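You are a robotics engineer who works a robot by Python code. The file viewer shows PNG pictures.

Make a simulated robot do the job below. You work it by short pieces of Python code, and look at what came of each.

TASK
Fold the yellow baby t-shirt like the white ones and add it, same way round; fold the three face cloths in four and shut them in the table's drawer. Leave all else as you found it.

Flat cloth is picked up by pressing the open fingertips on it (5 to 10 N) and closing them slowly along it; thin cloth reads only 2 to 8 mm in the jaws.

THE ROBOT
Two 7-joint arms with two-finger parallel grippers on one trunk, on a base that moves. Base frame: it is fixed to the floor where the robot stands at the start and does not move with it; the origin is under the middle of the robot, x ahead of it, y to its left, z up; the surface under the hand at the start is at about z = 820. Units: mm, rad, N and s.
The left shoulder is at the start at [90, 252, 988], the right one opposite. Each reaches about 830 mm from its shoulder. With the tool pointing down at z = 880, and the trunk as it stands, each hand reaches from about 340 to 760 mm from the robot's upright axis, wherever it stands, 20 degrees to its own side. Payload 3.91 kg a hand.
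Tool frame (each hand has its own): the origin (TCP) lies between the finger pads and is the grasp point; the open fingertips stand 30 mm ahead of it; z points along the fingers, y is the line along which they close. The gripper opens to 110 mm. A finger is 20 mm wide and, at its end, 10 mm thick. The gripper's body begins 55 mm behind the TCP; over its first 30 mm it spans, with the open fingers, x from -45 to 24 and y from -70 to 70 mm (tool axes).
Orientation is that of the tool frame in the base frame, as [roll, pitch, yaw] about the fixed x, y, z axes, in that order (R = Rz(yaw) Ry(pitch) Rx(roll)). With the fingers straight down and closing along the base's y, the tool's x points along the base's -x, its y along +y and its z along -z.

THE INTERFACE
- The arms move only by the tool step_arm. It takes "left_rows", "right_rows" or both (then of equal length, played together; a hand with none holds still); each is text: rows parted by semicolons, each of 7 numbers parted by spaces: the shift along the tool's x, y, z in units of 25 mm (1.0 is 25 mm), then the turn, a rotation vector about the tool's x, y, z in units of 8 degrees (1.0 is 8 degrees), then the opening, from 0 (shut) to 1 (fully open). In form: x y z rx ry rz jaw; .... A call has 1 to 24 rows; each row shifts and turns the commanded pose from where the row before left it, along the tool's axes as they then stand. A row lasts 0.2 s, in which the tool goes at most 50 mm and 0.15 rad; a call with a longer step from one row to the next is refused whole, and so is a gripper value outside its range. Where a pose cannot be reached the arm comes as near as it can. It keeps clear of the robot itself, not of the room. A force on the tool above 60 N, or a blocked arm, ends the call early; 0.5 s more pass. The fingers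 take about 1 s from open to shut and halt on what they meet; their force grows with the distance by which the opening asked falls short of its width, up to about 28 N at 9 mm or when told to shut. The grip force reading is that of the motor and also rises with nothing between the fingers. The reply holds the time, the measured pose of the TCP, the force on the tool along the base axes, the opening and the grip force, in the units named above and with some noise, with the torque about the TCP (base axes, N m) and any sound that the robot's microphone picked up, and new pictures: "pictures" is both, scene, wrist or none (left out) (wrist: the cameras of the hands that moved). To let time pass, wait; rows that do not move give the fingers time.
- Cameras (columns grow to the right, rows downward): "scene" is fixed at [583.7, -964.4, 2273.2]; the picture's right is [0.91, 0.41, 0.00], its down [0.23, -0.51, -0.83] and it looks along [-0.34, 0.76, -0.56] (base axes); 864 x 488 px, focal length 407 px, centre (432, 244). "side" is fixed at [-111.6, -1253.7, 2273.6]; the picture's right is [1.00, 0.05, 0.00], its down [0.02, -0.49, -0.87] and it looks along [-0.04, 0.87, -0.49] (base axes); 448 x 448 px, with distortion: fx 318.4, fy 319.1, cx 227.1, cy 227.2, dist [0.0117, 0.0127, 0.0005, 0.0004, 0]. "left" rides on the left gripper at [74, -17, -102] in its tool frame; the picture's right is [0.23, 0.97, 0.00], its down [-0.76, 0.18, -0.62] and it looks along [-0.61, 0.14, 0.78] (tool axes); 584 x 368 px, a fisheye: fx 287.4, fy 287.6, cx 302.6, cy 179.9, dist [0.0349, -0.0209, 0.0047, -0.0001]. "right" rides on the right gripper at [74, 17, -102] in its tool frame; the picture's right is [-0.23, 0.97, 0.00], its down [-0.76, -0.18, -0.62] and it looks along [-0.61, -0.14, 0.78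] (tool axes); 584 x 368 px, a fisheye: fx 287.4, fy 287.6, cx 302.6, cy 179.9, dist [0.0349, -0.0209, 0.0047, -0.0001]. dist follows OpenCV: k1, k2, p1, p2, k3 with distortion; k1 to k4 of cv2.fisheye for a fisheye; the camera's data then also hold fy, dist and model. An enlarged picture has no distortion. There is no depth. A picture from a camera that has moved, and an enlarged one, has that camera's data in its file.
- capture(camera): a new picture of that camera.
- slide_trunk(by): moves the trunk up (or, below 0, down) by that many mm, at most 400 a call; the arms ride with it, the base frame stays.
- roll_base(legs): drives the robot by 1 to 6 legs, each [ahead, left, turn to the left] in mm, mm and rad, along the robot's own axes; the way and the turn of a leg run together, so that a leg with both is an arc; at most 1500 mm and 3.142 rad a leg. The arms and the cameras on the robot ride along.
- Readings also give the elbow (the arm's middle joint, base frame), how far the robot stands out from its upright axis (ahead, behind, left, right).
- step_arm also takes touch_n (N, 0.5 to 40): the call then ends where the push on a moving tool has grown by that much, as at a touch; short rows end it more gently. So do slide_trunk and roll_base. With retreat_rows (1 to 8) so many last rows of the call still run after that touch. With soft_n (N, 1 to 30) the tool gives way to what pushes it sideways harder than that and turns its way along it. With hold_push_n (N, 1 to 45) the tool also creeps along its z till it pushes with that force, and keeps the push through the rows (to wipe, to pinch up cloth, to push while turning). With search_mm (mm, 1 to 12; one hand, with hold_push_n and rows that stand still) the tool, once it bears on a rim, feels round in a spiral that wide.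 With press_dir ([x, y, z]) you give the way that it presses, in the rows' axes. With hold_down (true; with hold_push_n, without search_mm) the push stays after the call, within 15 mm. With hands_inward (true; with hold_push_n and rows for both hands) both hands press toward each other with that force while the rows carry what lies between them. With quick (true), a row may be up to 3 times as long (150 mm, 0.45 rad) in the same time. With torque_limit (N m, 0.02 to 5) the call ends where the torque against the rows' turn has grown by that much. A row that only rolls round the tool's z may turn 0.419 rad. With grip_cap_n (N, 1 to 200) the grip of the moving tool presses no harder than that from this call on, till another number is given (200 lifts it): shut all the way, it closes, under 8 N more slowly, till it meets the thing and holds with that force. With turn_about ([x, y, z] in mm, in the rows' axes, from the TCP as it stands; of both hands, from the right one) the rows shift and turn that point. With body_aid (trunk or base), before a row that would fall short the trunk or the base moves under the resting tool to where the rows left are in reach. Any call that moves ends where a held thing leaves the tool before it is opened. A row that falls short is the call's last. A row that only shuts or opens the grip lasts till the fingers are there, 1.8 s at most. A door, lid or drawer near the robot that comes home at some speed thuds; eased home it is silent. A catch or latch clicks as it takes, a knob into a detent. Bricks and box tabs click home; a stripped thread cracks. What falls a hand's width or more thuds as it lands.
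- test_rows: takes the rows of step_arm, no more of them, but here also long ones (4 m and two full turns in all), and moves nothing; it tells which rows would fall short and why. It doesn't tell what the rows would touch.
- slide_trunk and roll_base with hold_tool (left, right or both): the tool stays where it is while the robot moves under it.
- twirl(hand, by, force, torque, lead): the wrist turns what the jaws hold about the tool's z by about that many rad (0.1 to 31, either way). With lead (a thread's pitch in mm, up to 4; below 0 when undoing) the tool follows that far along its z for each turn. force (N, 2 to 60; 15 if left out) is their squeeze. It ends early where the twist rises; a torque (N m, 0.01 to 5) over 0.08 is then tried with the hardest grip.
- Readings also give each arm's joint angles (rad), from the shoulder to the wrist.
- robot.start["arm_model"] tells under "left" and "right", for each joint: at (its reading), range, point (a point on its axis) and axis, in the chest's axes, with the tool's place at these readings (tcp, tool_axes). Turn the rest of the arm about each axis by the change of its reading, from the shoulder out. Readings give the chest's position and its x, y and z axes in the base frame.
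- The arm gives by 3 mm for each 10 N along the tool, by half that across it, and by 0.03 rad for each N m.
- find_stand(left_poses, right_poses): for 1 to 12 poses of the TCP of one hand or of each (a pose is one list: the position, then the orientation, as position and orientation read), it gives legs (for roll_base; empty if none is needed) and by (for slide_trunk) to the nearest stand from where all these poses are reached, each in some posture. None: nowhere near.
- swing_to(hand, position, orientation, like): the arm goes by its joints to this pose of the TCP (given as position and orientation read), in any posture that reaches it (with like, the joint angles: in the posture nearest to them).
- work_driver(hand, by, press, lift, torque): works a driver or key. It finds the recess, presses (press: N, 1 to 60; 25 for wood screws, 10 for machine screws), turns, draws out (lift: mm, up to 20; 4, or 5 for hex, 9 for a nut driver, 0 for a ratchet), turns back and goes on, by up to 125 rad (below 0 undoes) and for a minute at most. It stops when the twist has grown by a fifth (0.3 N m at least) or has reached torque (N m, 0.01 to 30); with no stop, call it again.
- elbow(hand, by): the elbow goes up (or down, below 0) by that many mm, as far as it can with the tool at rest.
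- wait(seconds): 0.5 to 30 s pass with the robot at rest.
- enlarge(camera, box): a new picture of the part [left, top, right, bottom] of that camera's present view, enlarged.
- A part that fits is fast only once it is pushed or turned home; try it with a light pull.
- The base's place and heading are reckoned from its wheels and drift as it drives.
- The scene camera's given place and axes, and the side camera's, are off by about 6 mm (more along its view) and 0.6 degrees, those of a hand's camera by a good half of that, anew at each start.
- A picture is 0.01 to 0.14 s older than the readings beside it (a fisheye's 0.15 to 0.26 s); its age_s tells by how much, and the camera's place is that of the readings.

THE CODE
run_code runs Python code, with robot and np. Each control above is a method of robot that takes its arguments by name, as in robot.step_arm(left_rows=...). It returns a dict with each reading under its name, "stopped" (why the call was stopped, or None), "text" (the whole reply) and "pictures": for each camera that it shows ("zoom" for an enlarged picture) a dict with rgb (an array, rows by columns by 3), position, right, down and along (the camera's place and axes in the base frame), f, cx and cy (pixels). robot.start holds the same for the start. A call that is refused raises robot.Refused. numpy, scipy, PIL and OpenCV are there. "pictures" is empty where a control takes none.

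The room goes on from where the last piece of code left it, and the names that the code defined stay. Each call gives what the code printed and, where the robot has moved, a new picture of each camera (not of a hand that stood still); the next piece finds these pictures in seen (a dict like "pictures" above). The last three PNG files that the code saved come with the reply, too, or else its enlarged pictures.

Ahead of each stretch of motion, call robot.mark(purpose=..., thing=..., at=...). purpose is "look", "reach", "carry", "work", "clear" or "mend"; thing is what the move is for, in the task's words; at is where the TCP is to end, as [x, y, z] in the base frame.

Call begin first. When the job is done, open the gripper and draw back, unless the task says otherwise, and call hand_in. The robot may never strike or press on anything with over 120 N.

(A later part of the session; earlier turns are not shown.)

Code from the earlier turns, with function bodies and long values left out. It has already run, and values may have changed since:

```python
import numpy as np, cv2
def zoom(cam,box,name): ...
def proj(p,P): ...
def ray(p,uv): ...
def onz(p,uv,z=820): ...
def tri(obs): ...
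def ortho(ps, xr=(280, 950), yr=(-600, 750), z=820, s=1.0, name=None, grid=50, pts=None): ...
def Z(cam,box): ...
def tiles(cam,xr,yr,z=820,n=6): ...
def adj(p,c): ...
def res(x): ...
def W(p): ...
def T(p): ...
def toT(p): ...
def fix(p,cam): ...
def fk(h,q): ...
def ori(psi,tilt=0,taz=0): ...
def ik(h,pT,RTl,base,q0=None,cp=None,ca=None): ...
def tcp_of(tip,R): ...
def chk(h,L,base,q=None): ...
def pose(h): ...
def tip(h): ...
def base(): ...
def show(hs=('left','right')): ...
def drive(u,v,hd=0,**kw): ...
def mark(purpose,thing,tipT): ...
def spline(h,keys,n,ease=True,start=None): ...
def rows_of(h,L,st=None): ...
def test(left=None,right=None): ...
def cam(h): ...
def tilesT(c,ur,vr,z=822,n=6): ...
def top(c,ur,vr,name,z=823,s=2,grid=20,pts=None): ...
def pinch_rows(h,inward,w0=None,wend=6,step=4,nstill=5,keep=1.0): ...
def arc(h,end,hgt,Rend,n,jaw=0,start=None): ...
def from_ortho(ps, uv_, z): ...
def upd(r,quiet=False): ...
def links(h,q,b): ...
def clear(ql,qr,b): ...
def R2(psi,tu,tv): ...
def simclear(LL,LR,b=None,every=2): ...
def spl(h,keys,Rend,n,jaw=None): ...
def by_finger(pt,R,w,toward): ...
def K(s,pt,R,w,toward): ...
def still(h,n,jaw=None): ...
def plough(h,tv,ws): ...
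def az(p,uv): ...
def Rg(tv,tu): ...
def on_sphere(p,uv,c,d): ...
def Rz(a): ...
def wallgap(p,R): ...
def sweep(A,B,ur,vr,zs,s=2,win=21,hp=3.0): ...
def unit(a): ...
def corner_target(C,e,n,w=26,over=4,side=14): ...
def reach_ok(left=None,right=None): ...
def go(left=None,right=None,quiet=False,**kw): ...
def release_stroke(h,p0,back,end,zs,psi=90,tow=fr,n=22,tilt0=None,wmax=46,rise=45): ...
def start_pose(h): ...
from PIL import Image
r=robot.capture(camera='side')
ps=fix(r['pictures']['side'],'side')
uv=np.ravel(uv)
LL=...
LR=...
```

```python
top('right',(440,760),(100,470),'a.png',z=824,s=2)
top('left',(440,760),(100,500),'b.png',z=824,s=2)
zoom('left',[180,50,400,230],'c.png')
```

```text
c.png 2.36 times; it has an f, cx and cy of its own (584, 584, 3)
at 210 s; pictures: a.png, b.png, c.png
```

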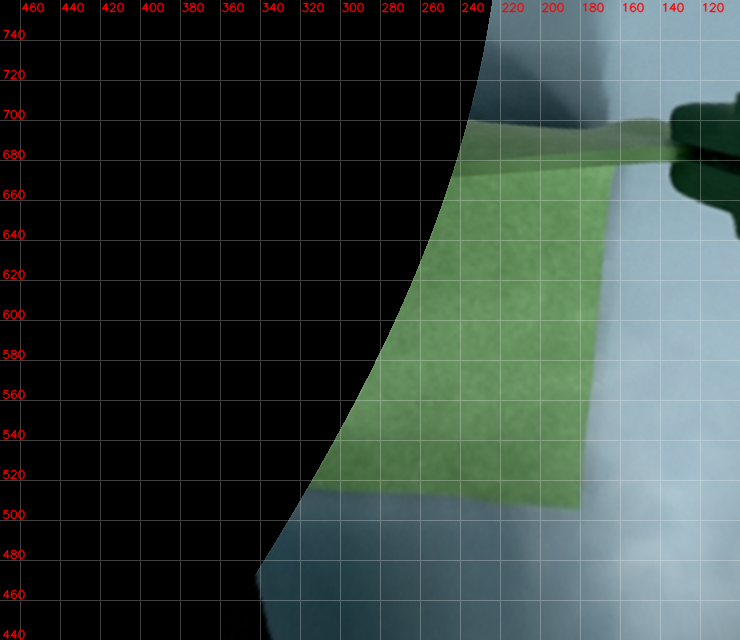

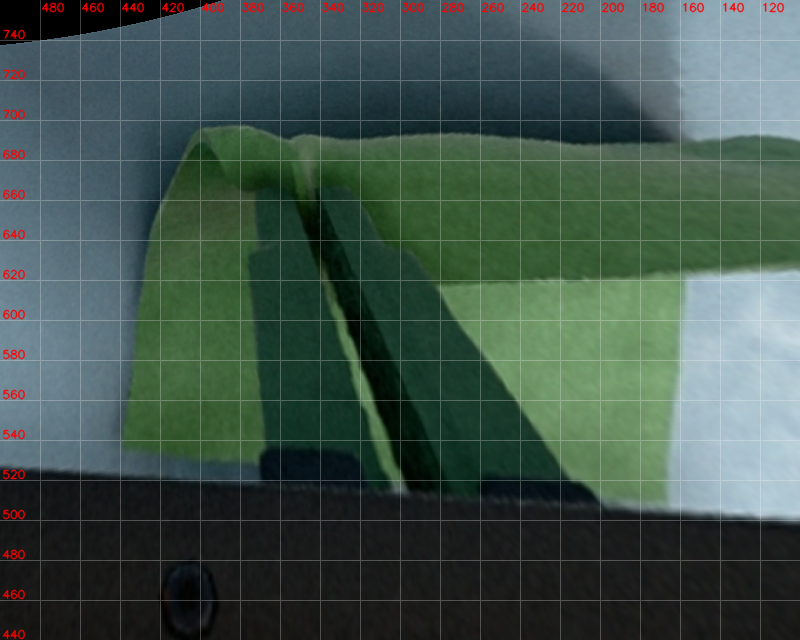

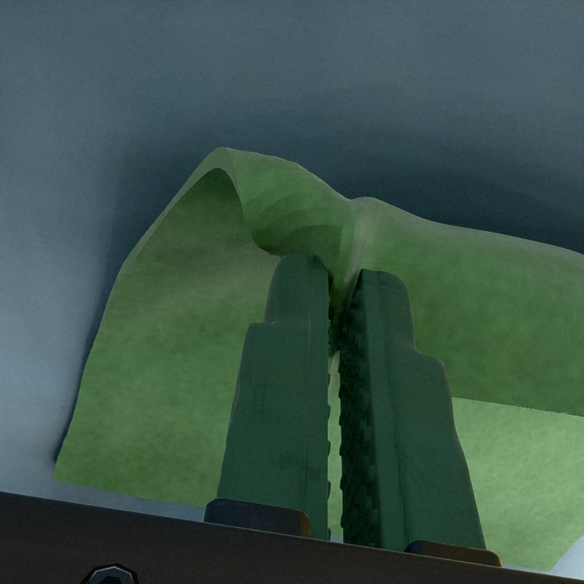

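```python
LL=spline('left',[(.35,(655,381,913),Rz(-2)@R2(5,0,-6),0),(.68,(606,384.5,886),Rz(-5)@R2(5,0,-3),0),(1,(560,386.5,836),Rz(-7)@R2(3,0,0),0)],16)
LR=spline('right',[(.35,(645,174,916),Rz(-2)@R2(90,8,0),0),(.68,(588,178,890),Rz(-5)@R2(90,17,0),0),(1,(536,181,841),Rz(-7)@R2(90,25,0),0)],16)
test(LL,LR)
mark('work','green face cloth',(548,284,838))
go(LL,LR)
top('scene',(440,760),(100,500),'a.png',z=826,s=2)
top('right',(440,760),(100,470),'b.png',z=826,s=2)
top('left',(440,760),(200,500),'c.png',z=826,s=2)
```

```text
left 16 rows, max step [14.342  0.019]
right 16 rows, max step [16.787  0.039]
every row is in reach
>> None ['stops so far: 1']
t 213.3 base [121.5 293.7  -0.2] chest [ 194.  295. 1000.]
left tip [560.3 386.1 835.7] psi -3.8 z [ 0.  0. -1.] w 5.5 grip 3.4 F [-0.4 -0.2  0.3] q [ 2.26  0.52 -1.42  2.02  1.69 -1.71 -1.7 ] el [ 513.  687. 1010.]
right tip [535.3 181.7 840.9] psi 83.0 z [ 0.42 -0.05 -0.91] w 2.6 grip 27.8 F [-1.1  0.3 -0.5] q [ 2.6   0.55 -1.73  2.42 -1.71  1.53  0.42] el [ 487. -107. 1098.]
at 213 s; pictures: scene, right, left, side, a.png, b.png, c.png
```

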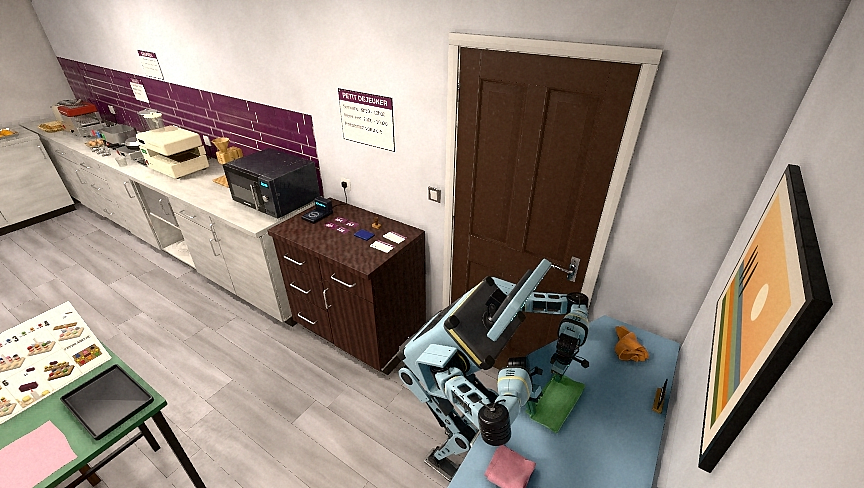

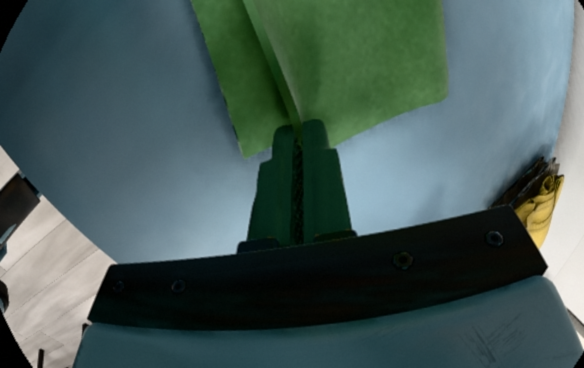

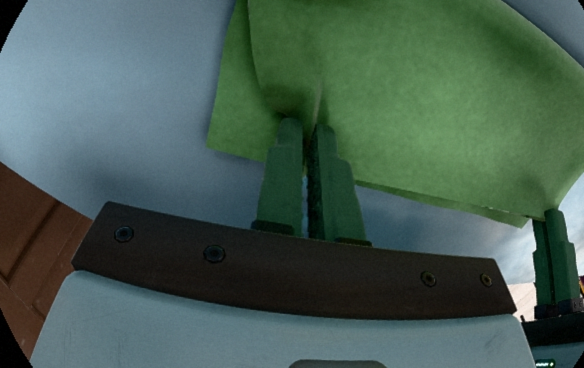

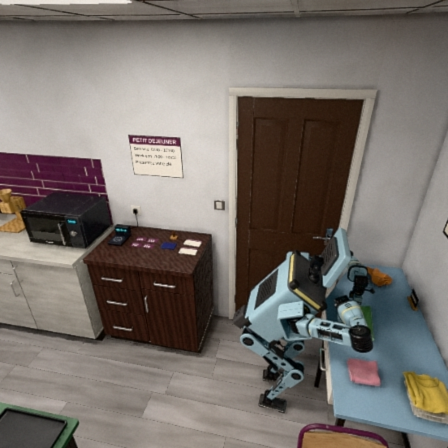

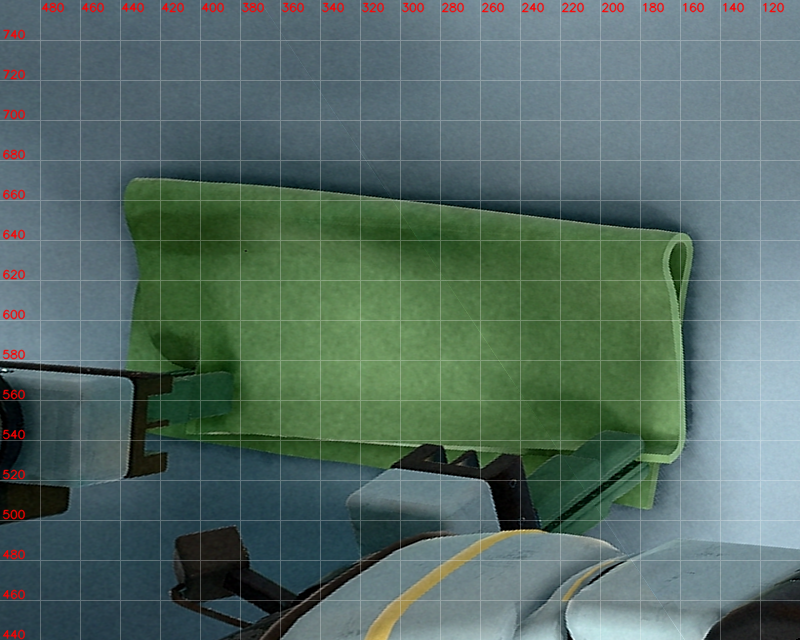

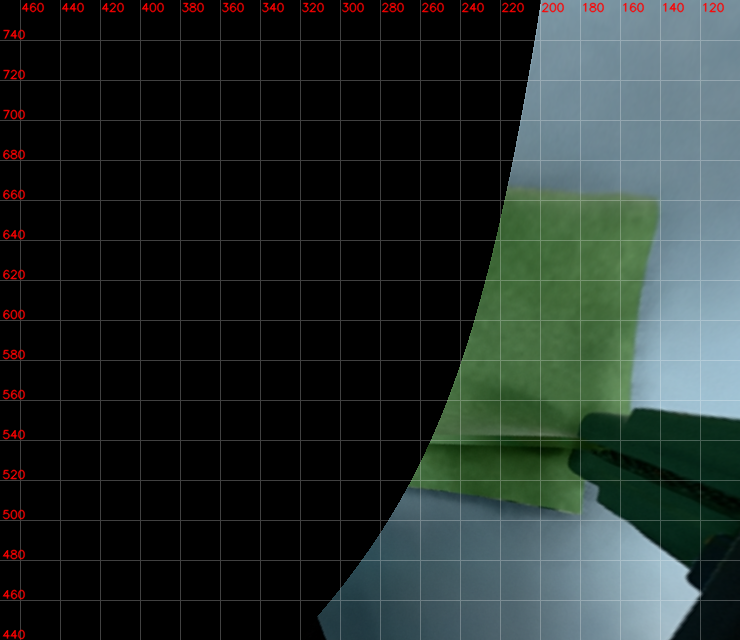

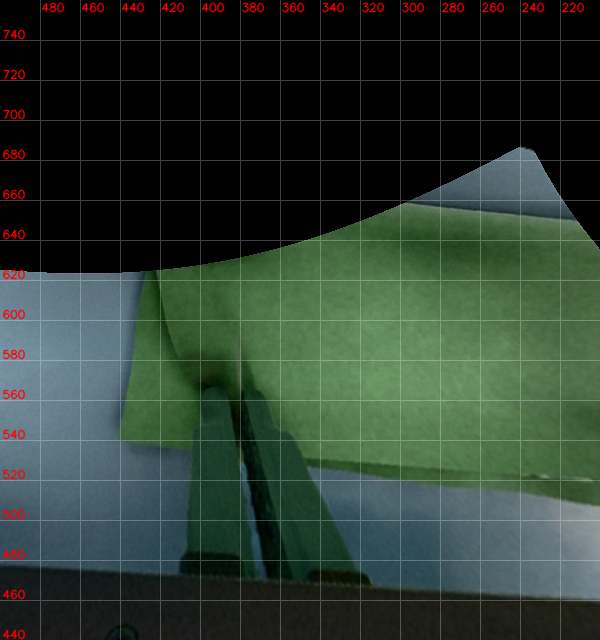

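```python
zoom('left',[200,20,380,200],'a.png')
ps=fix(robot.capture(camera='scene')['pictures']['scene'],'scene')
uv=np.ravel(proj(ps,np.array([570,400,830.])))
zoom('scene',[int(uv[0]-30),int(uv[1]-18),int(uv[0]+30),int(uv[1]+18)],'b.png')
zoom('right',[210,40,380,190],'c.png')
```

```text
a.png 2.83 times; it has an f, cx and cy of its own (584, 584, 3)
b.png 13.56 times; it has an f, cx and cy of its own (488, 864, 3)
c.png 3.09 times; it has an f, cx and cy of its own (584, 584, 3)
at 213 s; pictures: a.png, b.png, c.png
```

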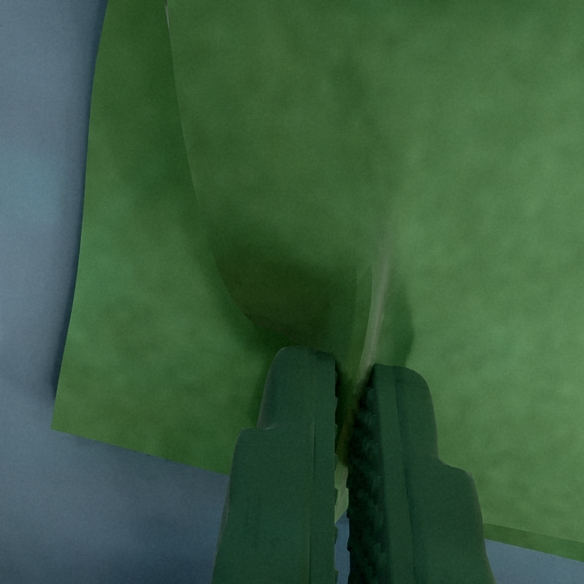

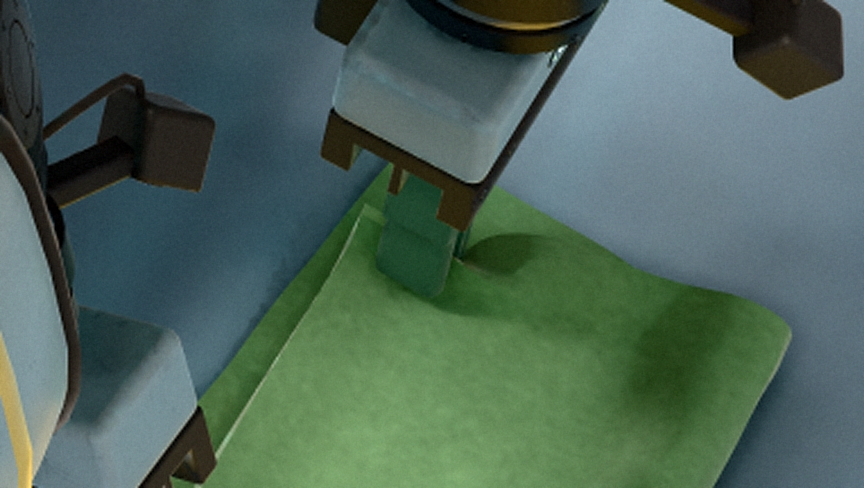

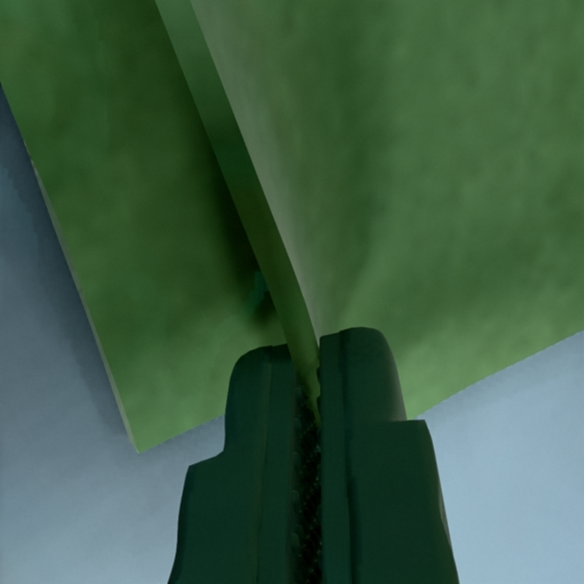

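```python
Rr=Rz(-7)@R2(90,25,0); yv=Rr[:,1]*np.sign(Rr[0,1])
p0=np.array([528,192,837.5])
LR=spline('right',[(.3,p0,Rr,0),(.36,p0,Rr,3),(.52,p0+yv*7,Rr,17),(.75,p0+yv*7+[-20,2,7],Rr,20),(1,(512,180,885),Rz(-7)@R2(90,12,0),24)],14)
LL=spline('left',[(.3,(557,397,850),Rz(-7)@R2(3,0,6),0),(.6,(557,397,863),Rz(-7)@R2(3,0,14),0),(1,(557,397,868),Rz(-7)@R2(3,0,28),0)],14)
test(LL,LR); print(simclear(LL,LR))
```

```text
left 14 rows, max step [4.364 0.051]
right 14 rows, max step [11.875  0.069]
every row is in reach
[(0, 0, 0, 37), (2, 0, 0, 33), (4, 0, 0, 28), (6, 0, 0, 18), (8, 0, 0, 24), (10, 0, 0, 25), (12, 0, 0, -5), (13, 0, 0, -17)]
[ 2.48  0.27 -1.63  1.89  1.79 -1.99 -1.61] [ 2.63  0.6  -1.58  2.3  -1.36  1.56  0.24]
None
at 213 s; pictures: scene, side
```

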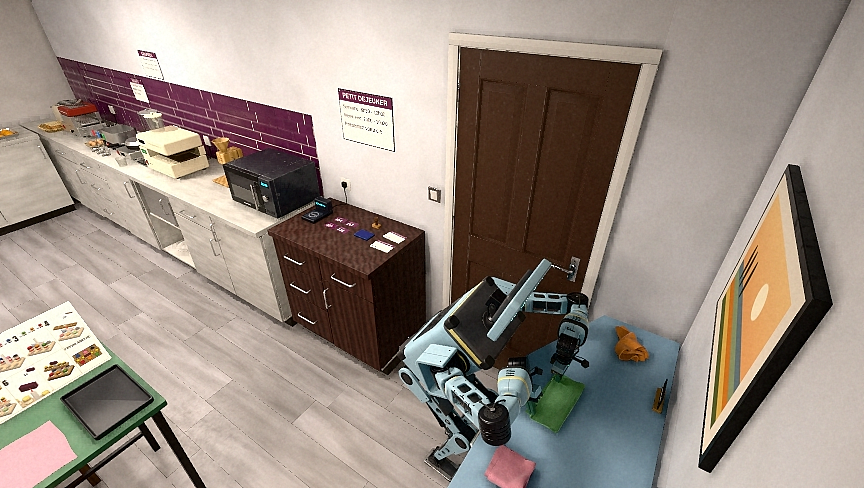

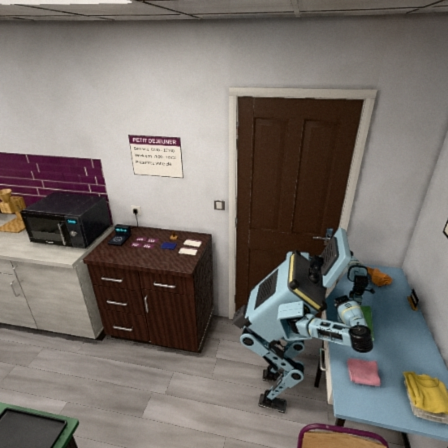

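```python
LR=spline('right',[(.22,p0,Rr,0),(.27,p0,Rr,3),(.4,p0+yv*7,Rr,17),(.56,p0+yv*7+[-20,2,7],Rr,20),(.7,(510,170,875),Rz(-5)@R2(90,17,0),24),(1,(530,30,950),R2(90,5,0),30)],18)
LL=spline('left',[(.22,(557,397,848),Rz(-7)@R2(3,0,3),0),(.66,(557,397,862),Rz(-7)@R2(3,0,10),0),(1,(557,397,868),Rz(-7)@R2(3,0,28),0)],18)
test(LL,LR); print(simclear(LL,LR))
mark('mend','green face cloth',(557,397,868))
go(LL,LR)
zoom('left',[170,10,400,200],'a.png')
ps=fix(robot.capture(camera='scene')['pictures']['scene'],'scene')
uv=np.ravel(proj(ps,np.array([570,400,840.])))
zoom('scene',[int(uv[0]-45),int(uv[1]-25),int(uv[0]+45),int(uv[1]+25)],'b.png')
top('side',(440,760),(100,500),'c.png',z=826,s=2)
```

```text
left 18 rows, max step [3.763 0.058]
right 18 rows, max step [29.659  0.07 ]
every row is in reach
[(0, 0, 0, 37), (2, 0, 0, 35), (4, 0, 0, 33), (6, 0, 0, 27), (8, 0, 0, 32), (10, 0, 0, 42), (12, 0, 0, 46), (14, 0, 0, 56), (16, 0, 0, 85), (17, 0, 0, 101)]
[ 2.48  0.27 -1.63  1.89  1.79 -1.99 -1.61] [ 2.69  1.05 -1.5   2.17 -1.17  1.79 -0.4 ]
None
>> None ['stops so far: 1']
t 217.7 base [121.5 293.7  -0.2] chest [194. 295. 999.]
left tip [557.4 396.6 868.1] psi -4.2 z [ 0.06  0.47 -0.88] w 3.6 grip 27.6 F [-0.2  0.2  0.4] q [ 2.61  0.24 -1.76  1.88  1.86 -1.86 -1.64] el [ 516.  597. 1112.]
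right tip [529.9  29.8 950.8] psi 90.0 z [ 0.09  0.   -1.  ] w 30.4 grip 0.1 F [-0.3  0.  -0.1] q [ 2.71  1.06 -1.52  2.17 -1.16  1.78 -0.41] el [ 375. -232. 1080.]
a.png 2.12 times; it has an f, cx and cy of its own (584, 584, 3)
b.png 9.60 times; it has an f, cx and cy of its own (488, 864, 3)
at 218 s; pictures: scene, right, left, side, a.png, b.png, c.png
```

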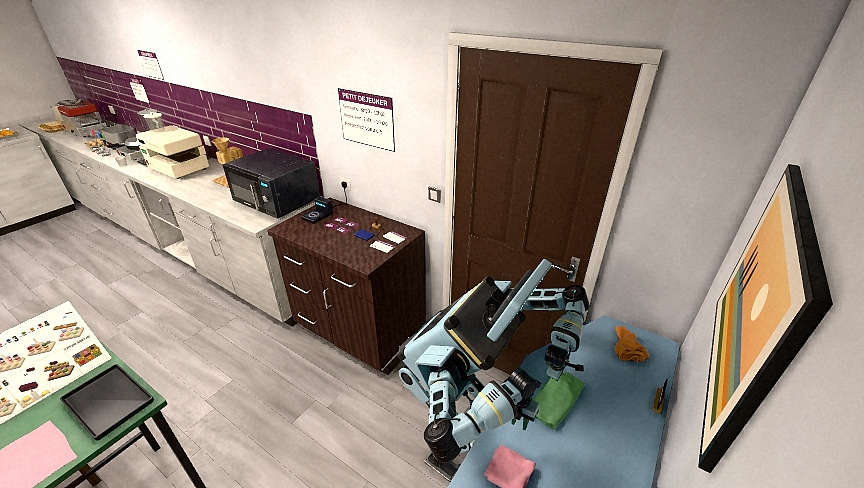

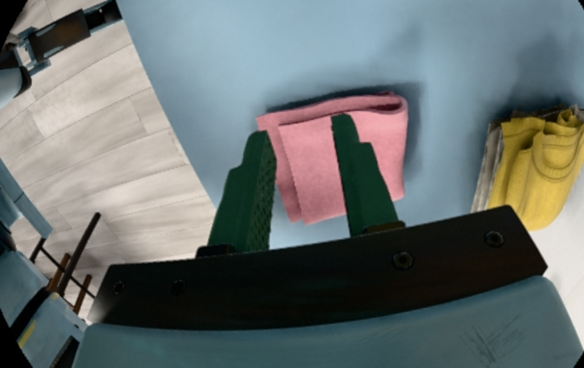

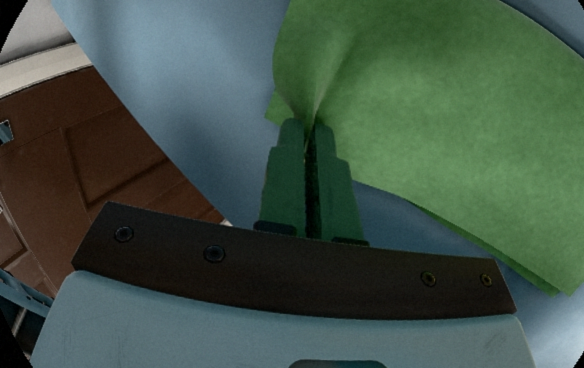

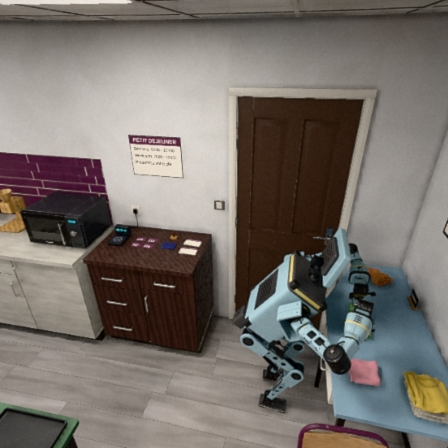

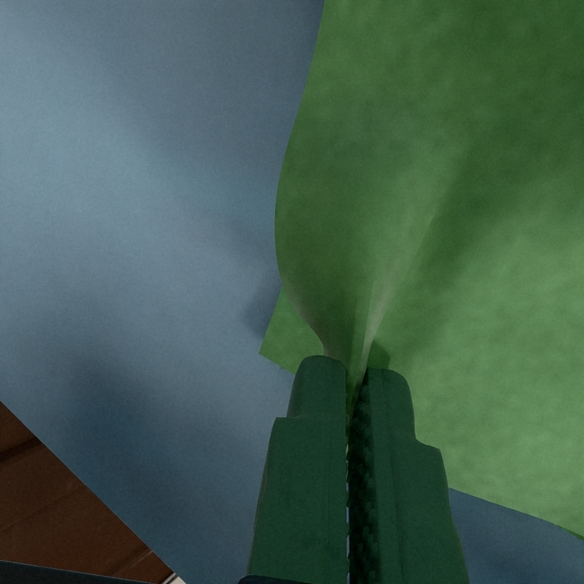

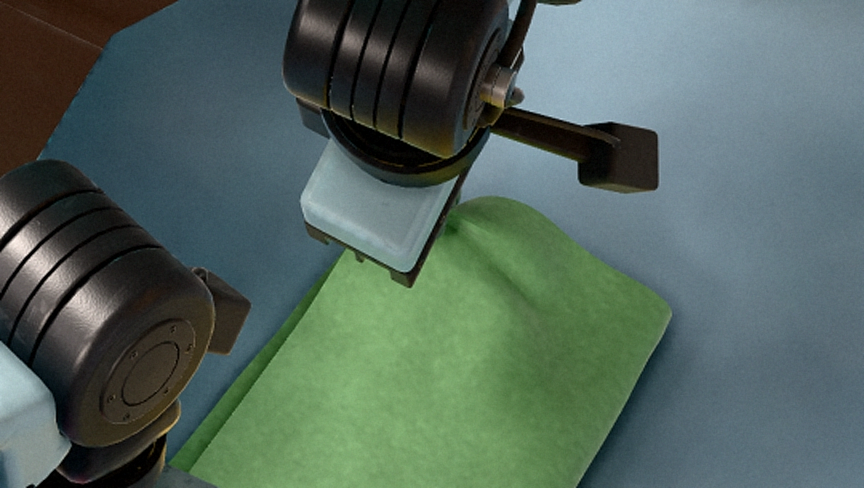

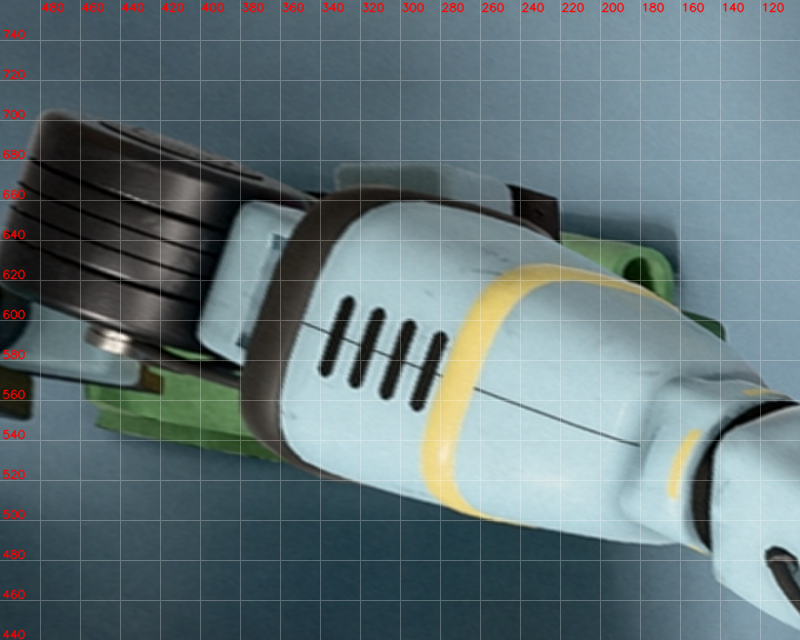

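```python
LL=spline('left',[(.3,(557,409,864),Rz(-7)@R2(3,0,36),0),(.62,(557,404,850),Rz(-7)@R2(3,0,36),0),(1,(557,389,838),Rz(-7)@R2(3,0,30),0)],9)
test(LL); simclear(LL,still('right',9))
mark('mend','green face cloth',(557,389,838))
go(LL)
zoom('left',[170,10,400,200],'a.png')
top('left',(440,760),(200,500),'b.png',z=828,s=2)
top('scene',(440,760),(100,500),'c.png',z=828,s=2)
```

```text
left 9 rows, max step [7.523 0.057]
every row is in reach
[(0, 0, 0, 99), (2, 0, 0, 91), (4, 0, 0, 91), (6, 0, 0, 94), (8, 0, 0, 95), (8, 0, 0, 95)]
[ 2.56  0.2  -1.81  1.87  1.82 -1.84 -1.61] [ 2.71  1.05 -1.53  2.17 -1.16  1.78 -0.41]
>> None ['stops so far: 1']
t 220.0 base [121.5 293.7  -0.2] chest [ 194.  295. 1000.]
left tip [557.8 389.2 838.3] psi -4.1 z [ 0.06  0.5  -0.86] w 3.6 grip 28.3 F [-0.1  0.7  1.6] q [ 2.61  0.18 -1.86  1.86  1.85 -1.79 -1.62] el [ 520.  576. 1110.]
right tip [529.8  30.2 950.5] psi 90.0 z [ 0.09  0.   -1.  ] w 30.4 grip 0.1 F [-0.   0.1 -0.1] q [ 2.71  1.06 -1.52  2.17 -1.16  1.78 -0.41] el [ 375. -232. 1080.]
a.png 2.12 times; it has an f, cx and cy of its own (584, 584, 3)
at 220 s; pictures: scene, left, side, a.png, b.png, c.png
```

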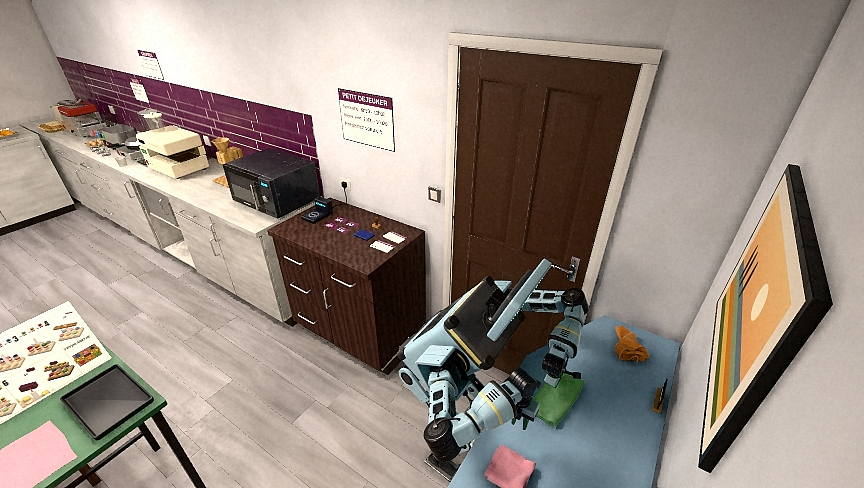

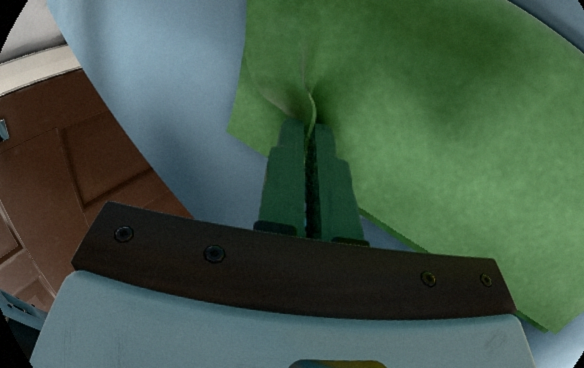

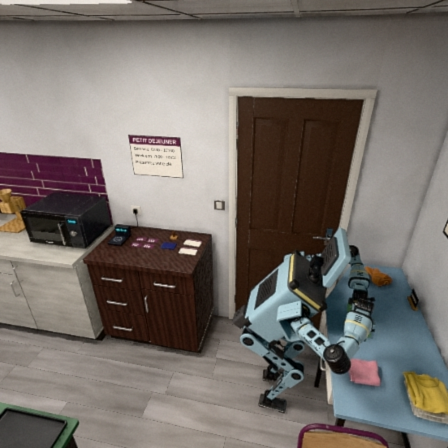

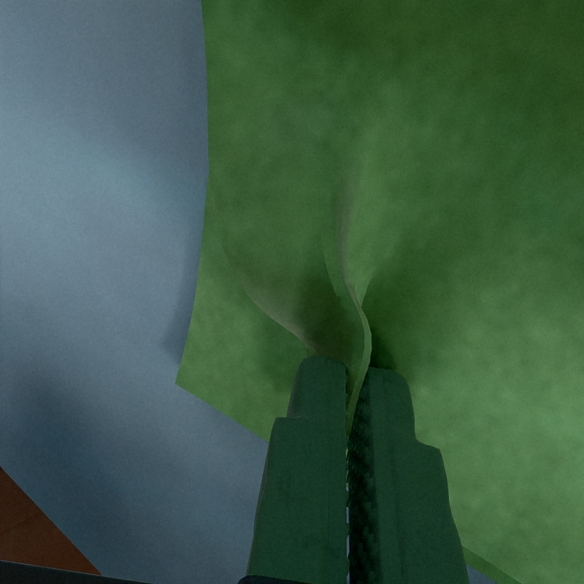

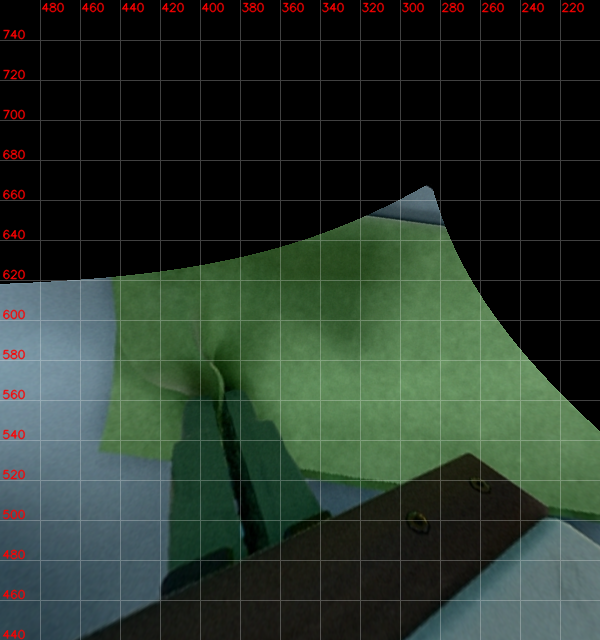

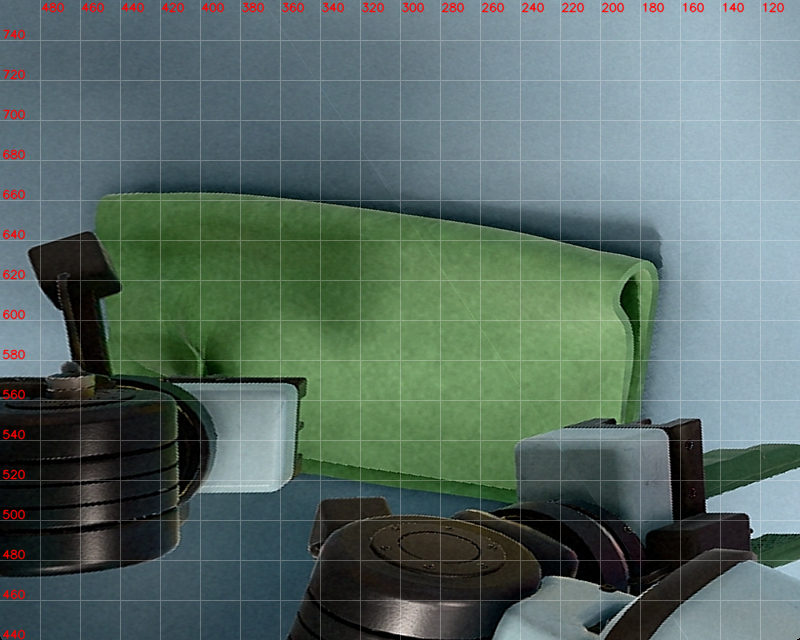

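```python
Rv=Rz(-7)@R2(3,0,0); tow=(0,-1,0)
LL=spline('left',[(.25,(557,388,833),Rv,0),K(.33,(557,386,831.5),Rv,9,tow),K(.5,(556,386,830),Rv,28,tow),K(.72,(555,386,829.5),Rv,54,tow),K(.8,(555,386,836),Rv,54,tow),(1,(575,420,885),Rv,40)],18)
test(LL)
mark('clear','green face cloth',(575,420,885))
go(LL,touch_n=None) if False else go(LL)
zoom('left',[170,10,400,200],'a.png')
top('left',(440,760),(200,500),'b.png',z=828,s=2)
top('scene',(440,760),(100,500),'c.png',z=828,s=2)
```

```text
left 18 rows, max step [13.559  0.124]
every row is in reach
>> None ['stops so far: 1']
t 224.2 base [121.5 293.7  -0.2] chest [ 194.  295. 1000.]
left tip [574.7 419.6 884.9] psi -3.8 z [ 0.  0. -1.] w 39.4 grip 0.1 F [0.  0.4 0.3] q [ 2.6   0.61 -1.66  1.97  1.92 -1.57 -1.86] el [ 480.  713. 1095.]
right tip [529.9  30.  950.5] psi 90.0 z [ 0.09  0.   -1.  ] w 30.4 grip 0.0 F [-0.6  0.2 -0.1] q [ 2.71  1.06 -1.52  2.17 -1.16  1.78 -0.41] el [ 375. -232. 1080.]
a.png 2.12 times; it has an f, cx and cy of its own (584, 584, 3)
at 224 s; pictures: scene, left, side, a.png, b.png, c.png
```

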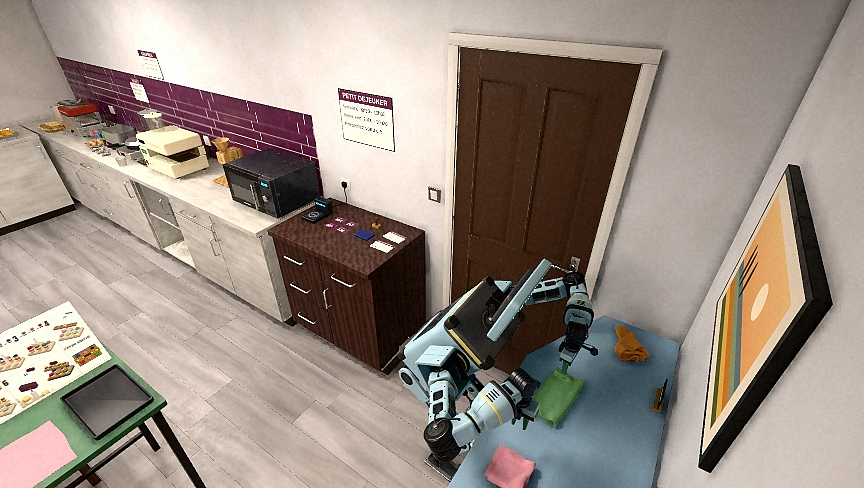

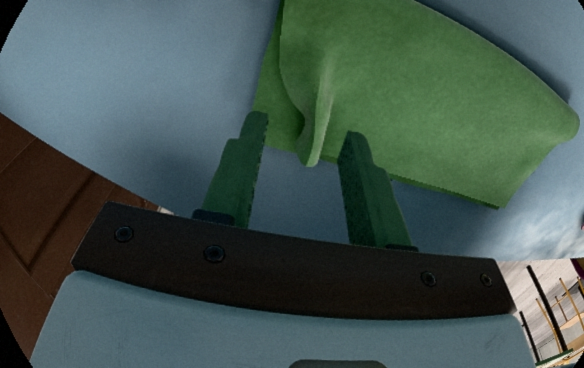

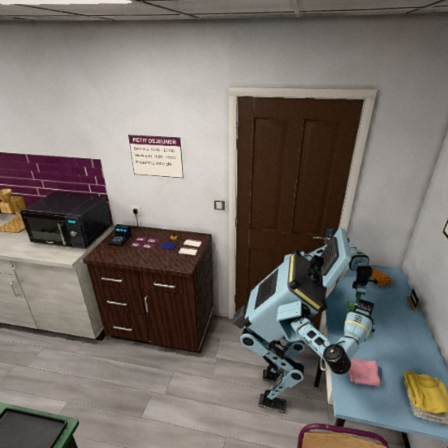

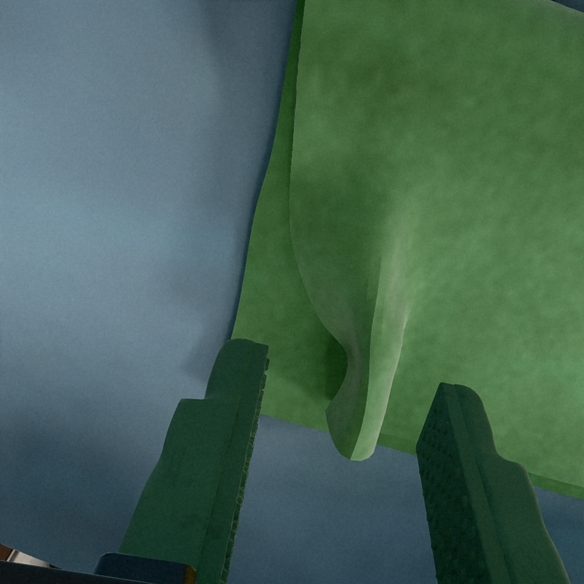

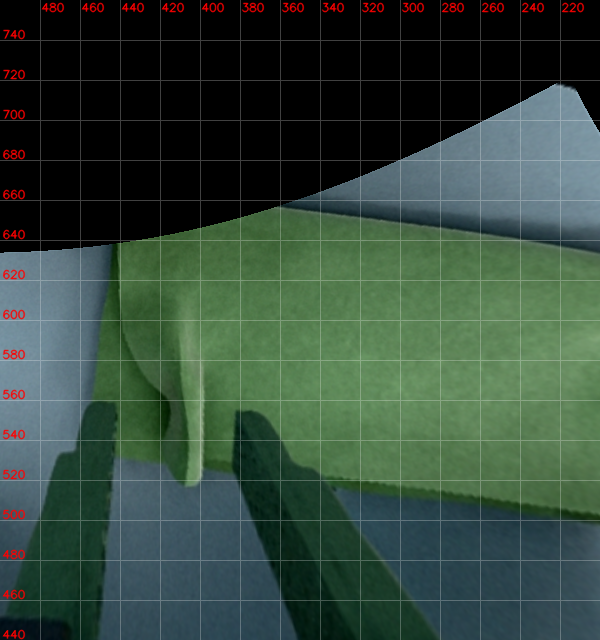

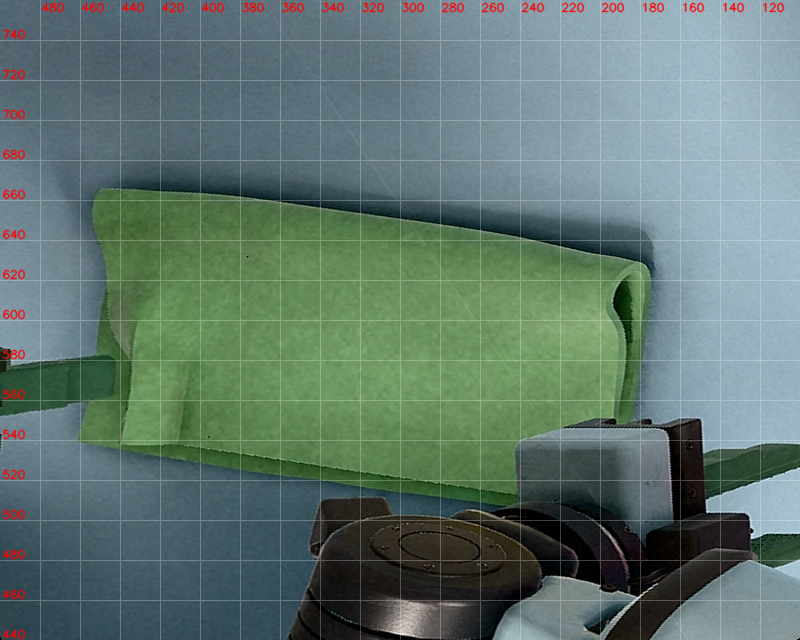

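```python
p=Z('left',[260,70,360,175]); im=p['rgb'].astype(float); im=np.clip((im-im.min())/(np.percentile(im,99.5)-im.min()),0,1)**0.8*255
Image.fromarray(im.astype(np.uint8)).save('a.png')
ps=fix(robot.capture(camera='scene')['pictures']['scene'],'scene')
uv=np.ravel(proj(ps,np.array([560,410,840.])))
zoom('scene',[int(uv[0]-24),int(uv[1]-14),int(uv[0]+24),int(uv[1]+14)],'b.png')
ps=fix(robot.capture(camera='side')['pictures']['side'],'side')
uv=np.ravel(proj(ps,np.array([560,410,840.])))
zoom('side',[int(uv[0]-20),int(uv[1]-20),int(uv[0]+20),int(uv[1]+20)],'c.png')
```

```text
b.png 16.00 times; it has an f, cx and cy of its own (488, 864, 3)
c.png 11.25 times; it has an f, cx and cy of its own (448, 448, 3)
at 224 s; pictures: a.png, b.png, c.png
```

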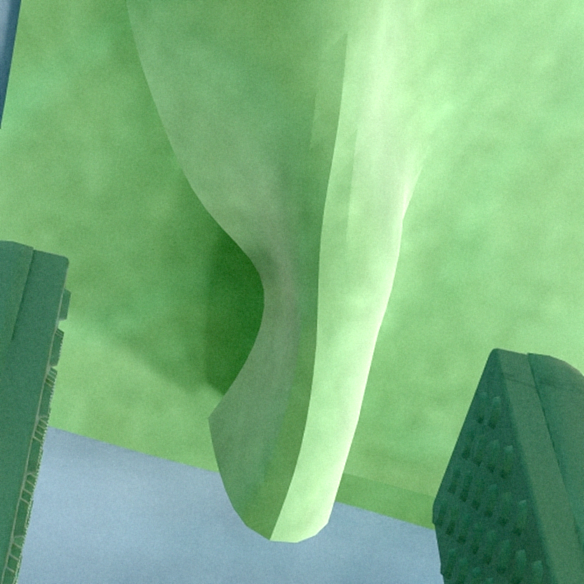

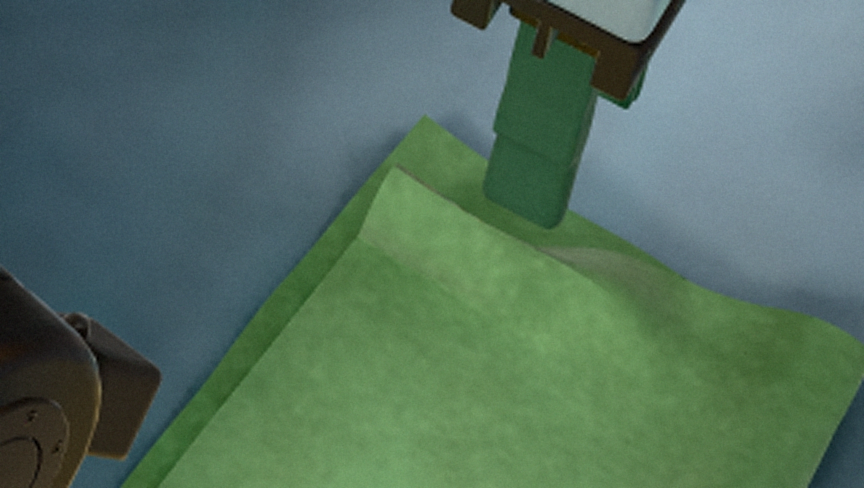

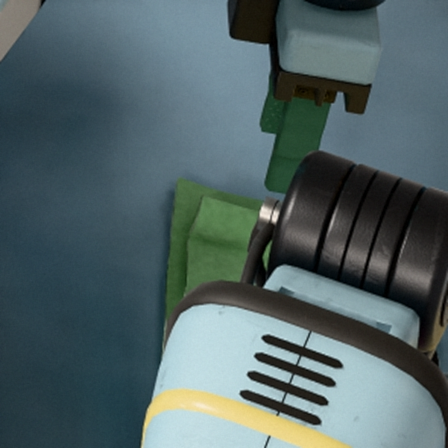

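```python
pl=cam('left')
for uv in [(498,209),(555,143),(578,120)]: print(uv,np.round(onz(pl,uv,826),1))
e=unit([0.125,0.99,0])
Pl=np.array([596,417,0.]); Er=np.array([567,183,0.])
R0=Rz(-7)@R2(0,0,0)
L1=spline('left',[(.6,Pl+[0,0,852],R0,36),(1,Pl+[0,0,836],R0,36)],6)
st=(L1[-1][0]-30*R0[:,2],R0)
for tl in (20,12,6):
    L2=arc('left',Er+e*46+[0,0,848.5],58,Rz(-7)@R2(0,0,tl),16,start=st)
    print(tl); test(L1+L2); 
simclear(L1+L2,still('right',22))
```

```text
(498, 209) [496.1 190.2 826. ]
(555, 143) [588.5 167.3 826. ]
(578, 120) [620.9 150.  826. ]
20
left 22 rows, max step [21.811  0.038]
every row is in reach
12
left 22 rows, max step [21.388  0.023]
every row is in reach
6
left 22 rows, max step [21.06   0.018]
every row is in reach
[(0, 0, 0, 228), (2, 0, 0, 229), (4, 0, 0, 230), (6, 0, 0, 227), (8, 0, 0, 213), (10, 0, 0, 187), (12, 0, 0, 148), (14, 0, 0, 103), (16, 0, 0, 63), (18, 0, 0, 36), (20, 0, 0, 24), (21, 0, 0, 23)]
[ 2.54 -0.01 -1.7   1.54  1.9  -1.55 -1.75] [ 2.71  1.05 -1.52  2.17 -1.17  1.78 -0.41]
at 224 s; pictures: scene, side
```

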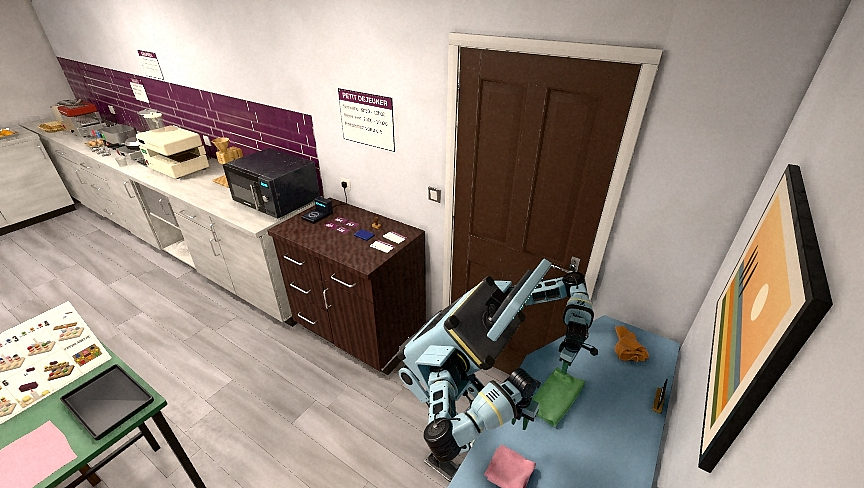

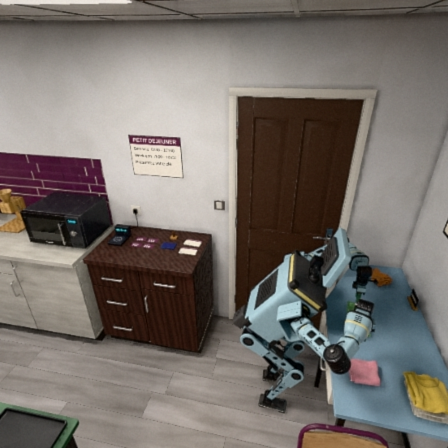

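```python
L1=spline('left',[(.6,Pl+[0,0,854],R0,36),(1,Pl+[0,0,834],R0,36)],6)
mark('reach','green face cloth',Pl+[0,0,828])
go(L1,quiet=True)
r=go(pinch_rows('left',-e,wend=10,step=4,nstill=3),hold_push_n=8)
zoom('left',[170,10,400,200],'a.png')
```

```text
>> None ['stops so far: 1']
>> None ['stops so far: 1']
t 233.0 base [121.5 293.7  -0.2] chest [ 194.  295. 1000.]
left tip [595.  404.5 826.8] psi -6.9 z [ 0.01 -0.   -1.  ] w 6.4 grip 14.6 F [-0.2  0.8  7.7] q [ 2.48  0.56 -1.71  1.93  1.78 -1.49 -1.91] el [ 498.  699. 1064.]
right tip [529.5  30.1 950.6] psi 90.0 z [ 0.09  0.   -1.  ] w 30.4 grip 0.0 F [-0.4 -0.2 -0.1] q [ 2.71  1.06 -1.52  2.17 -1.16  1.78 -0.41] el [ 375. -232. 1080.]
a.png 2.12 times; it has an f, cx and cy of its own (584, 584, 3)
at 233 s; pictures: scene, left, side, a.png
```

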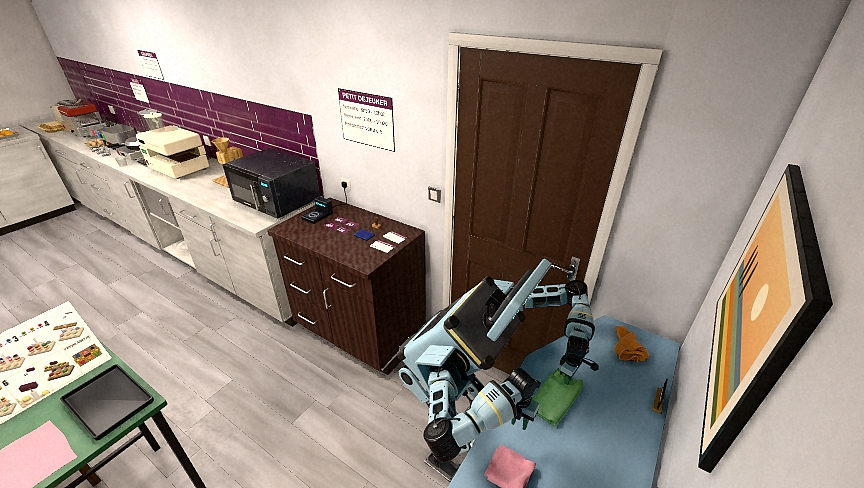

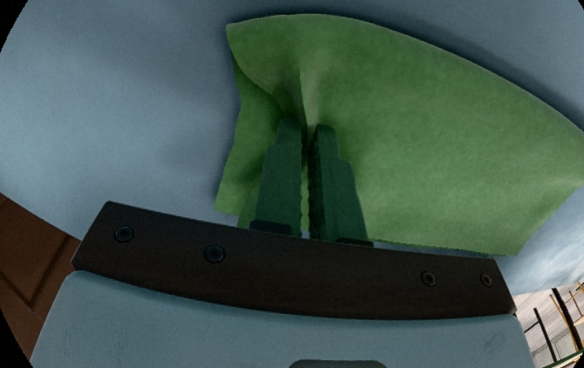

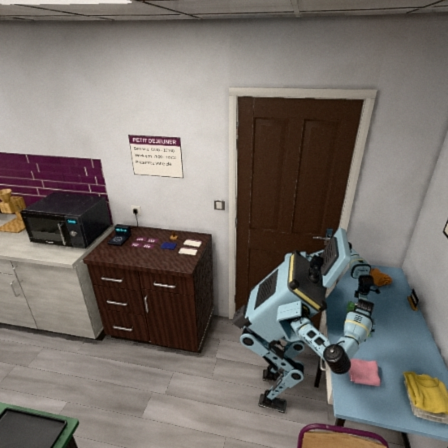

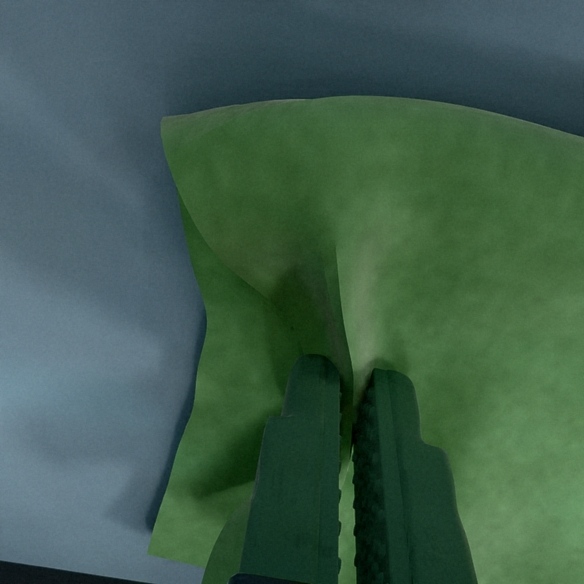

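```python
top('left',(500,700),(340,500),'a.png',z=826,s=4)
top('scene',(500,700),(340,500),'b.png',z=826,s=4)
show()
```

```text
left tip [595.  404.5 826.8] psi -6.9 z [ 0.01 -0.   -1.  ] w 6.4 grip 14.6 F [-0.2  0.8  7.7] q [ 2.48  0.56 -1.71  1.93  1.78 -1.49 -1.91] el [ 498.  699. 1064.]
right tip [529.5  30.1 950.6] psi 90.0 z [ 0.09  0.   -1.  ] w 30.4 grip 0.0 F [-0.4 -0.2 -0.1] q [ 2.71  1.06 -1.52  2.17 -1.16  1.78 -0.41] el [ 375. -232. 1080.]
at 233 s; pictures: a.png, b.png
```

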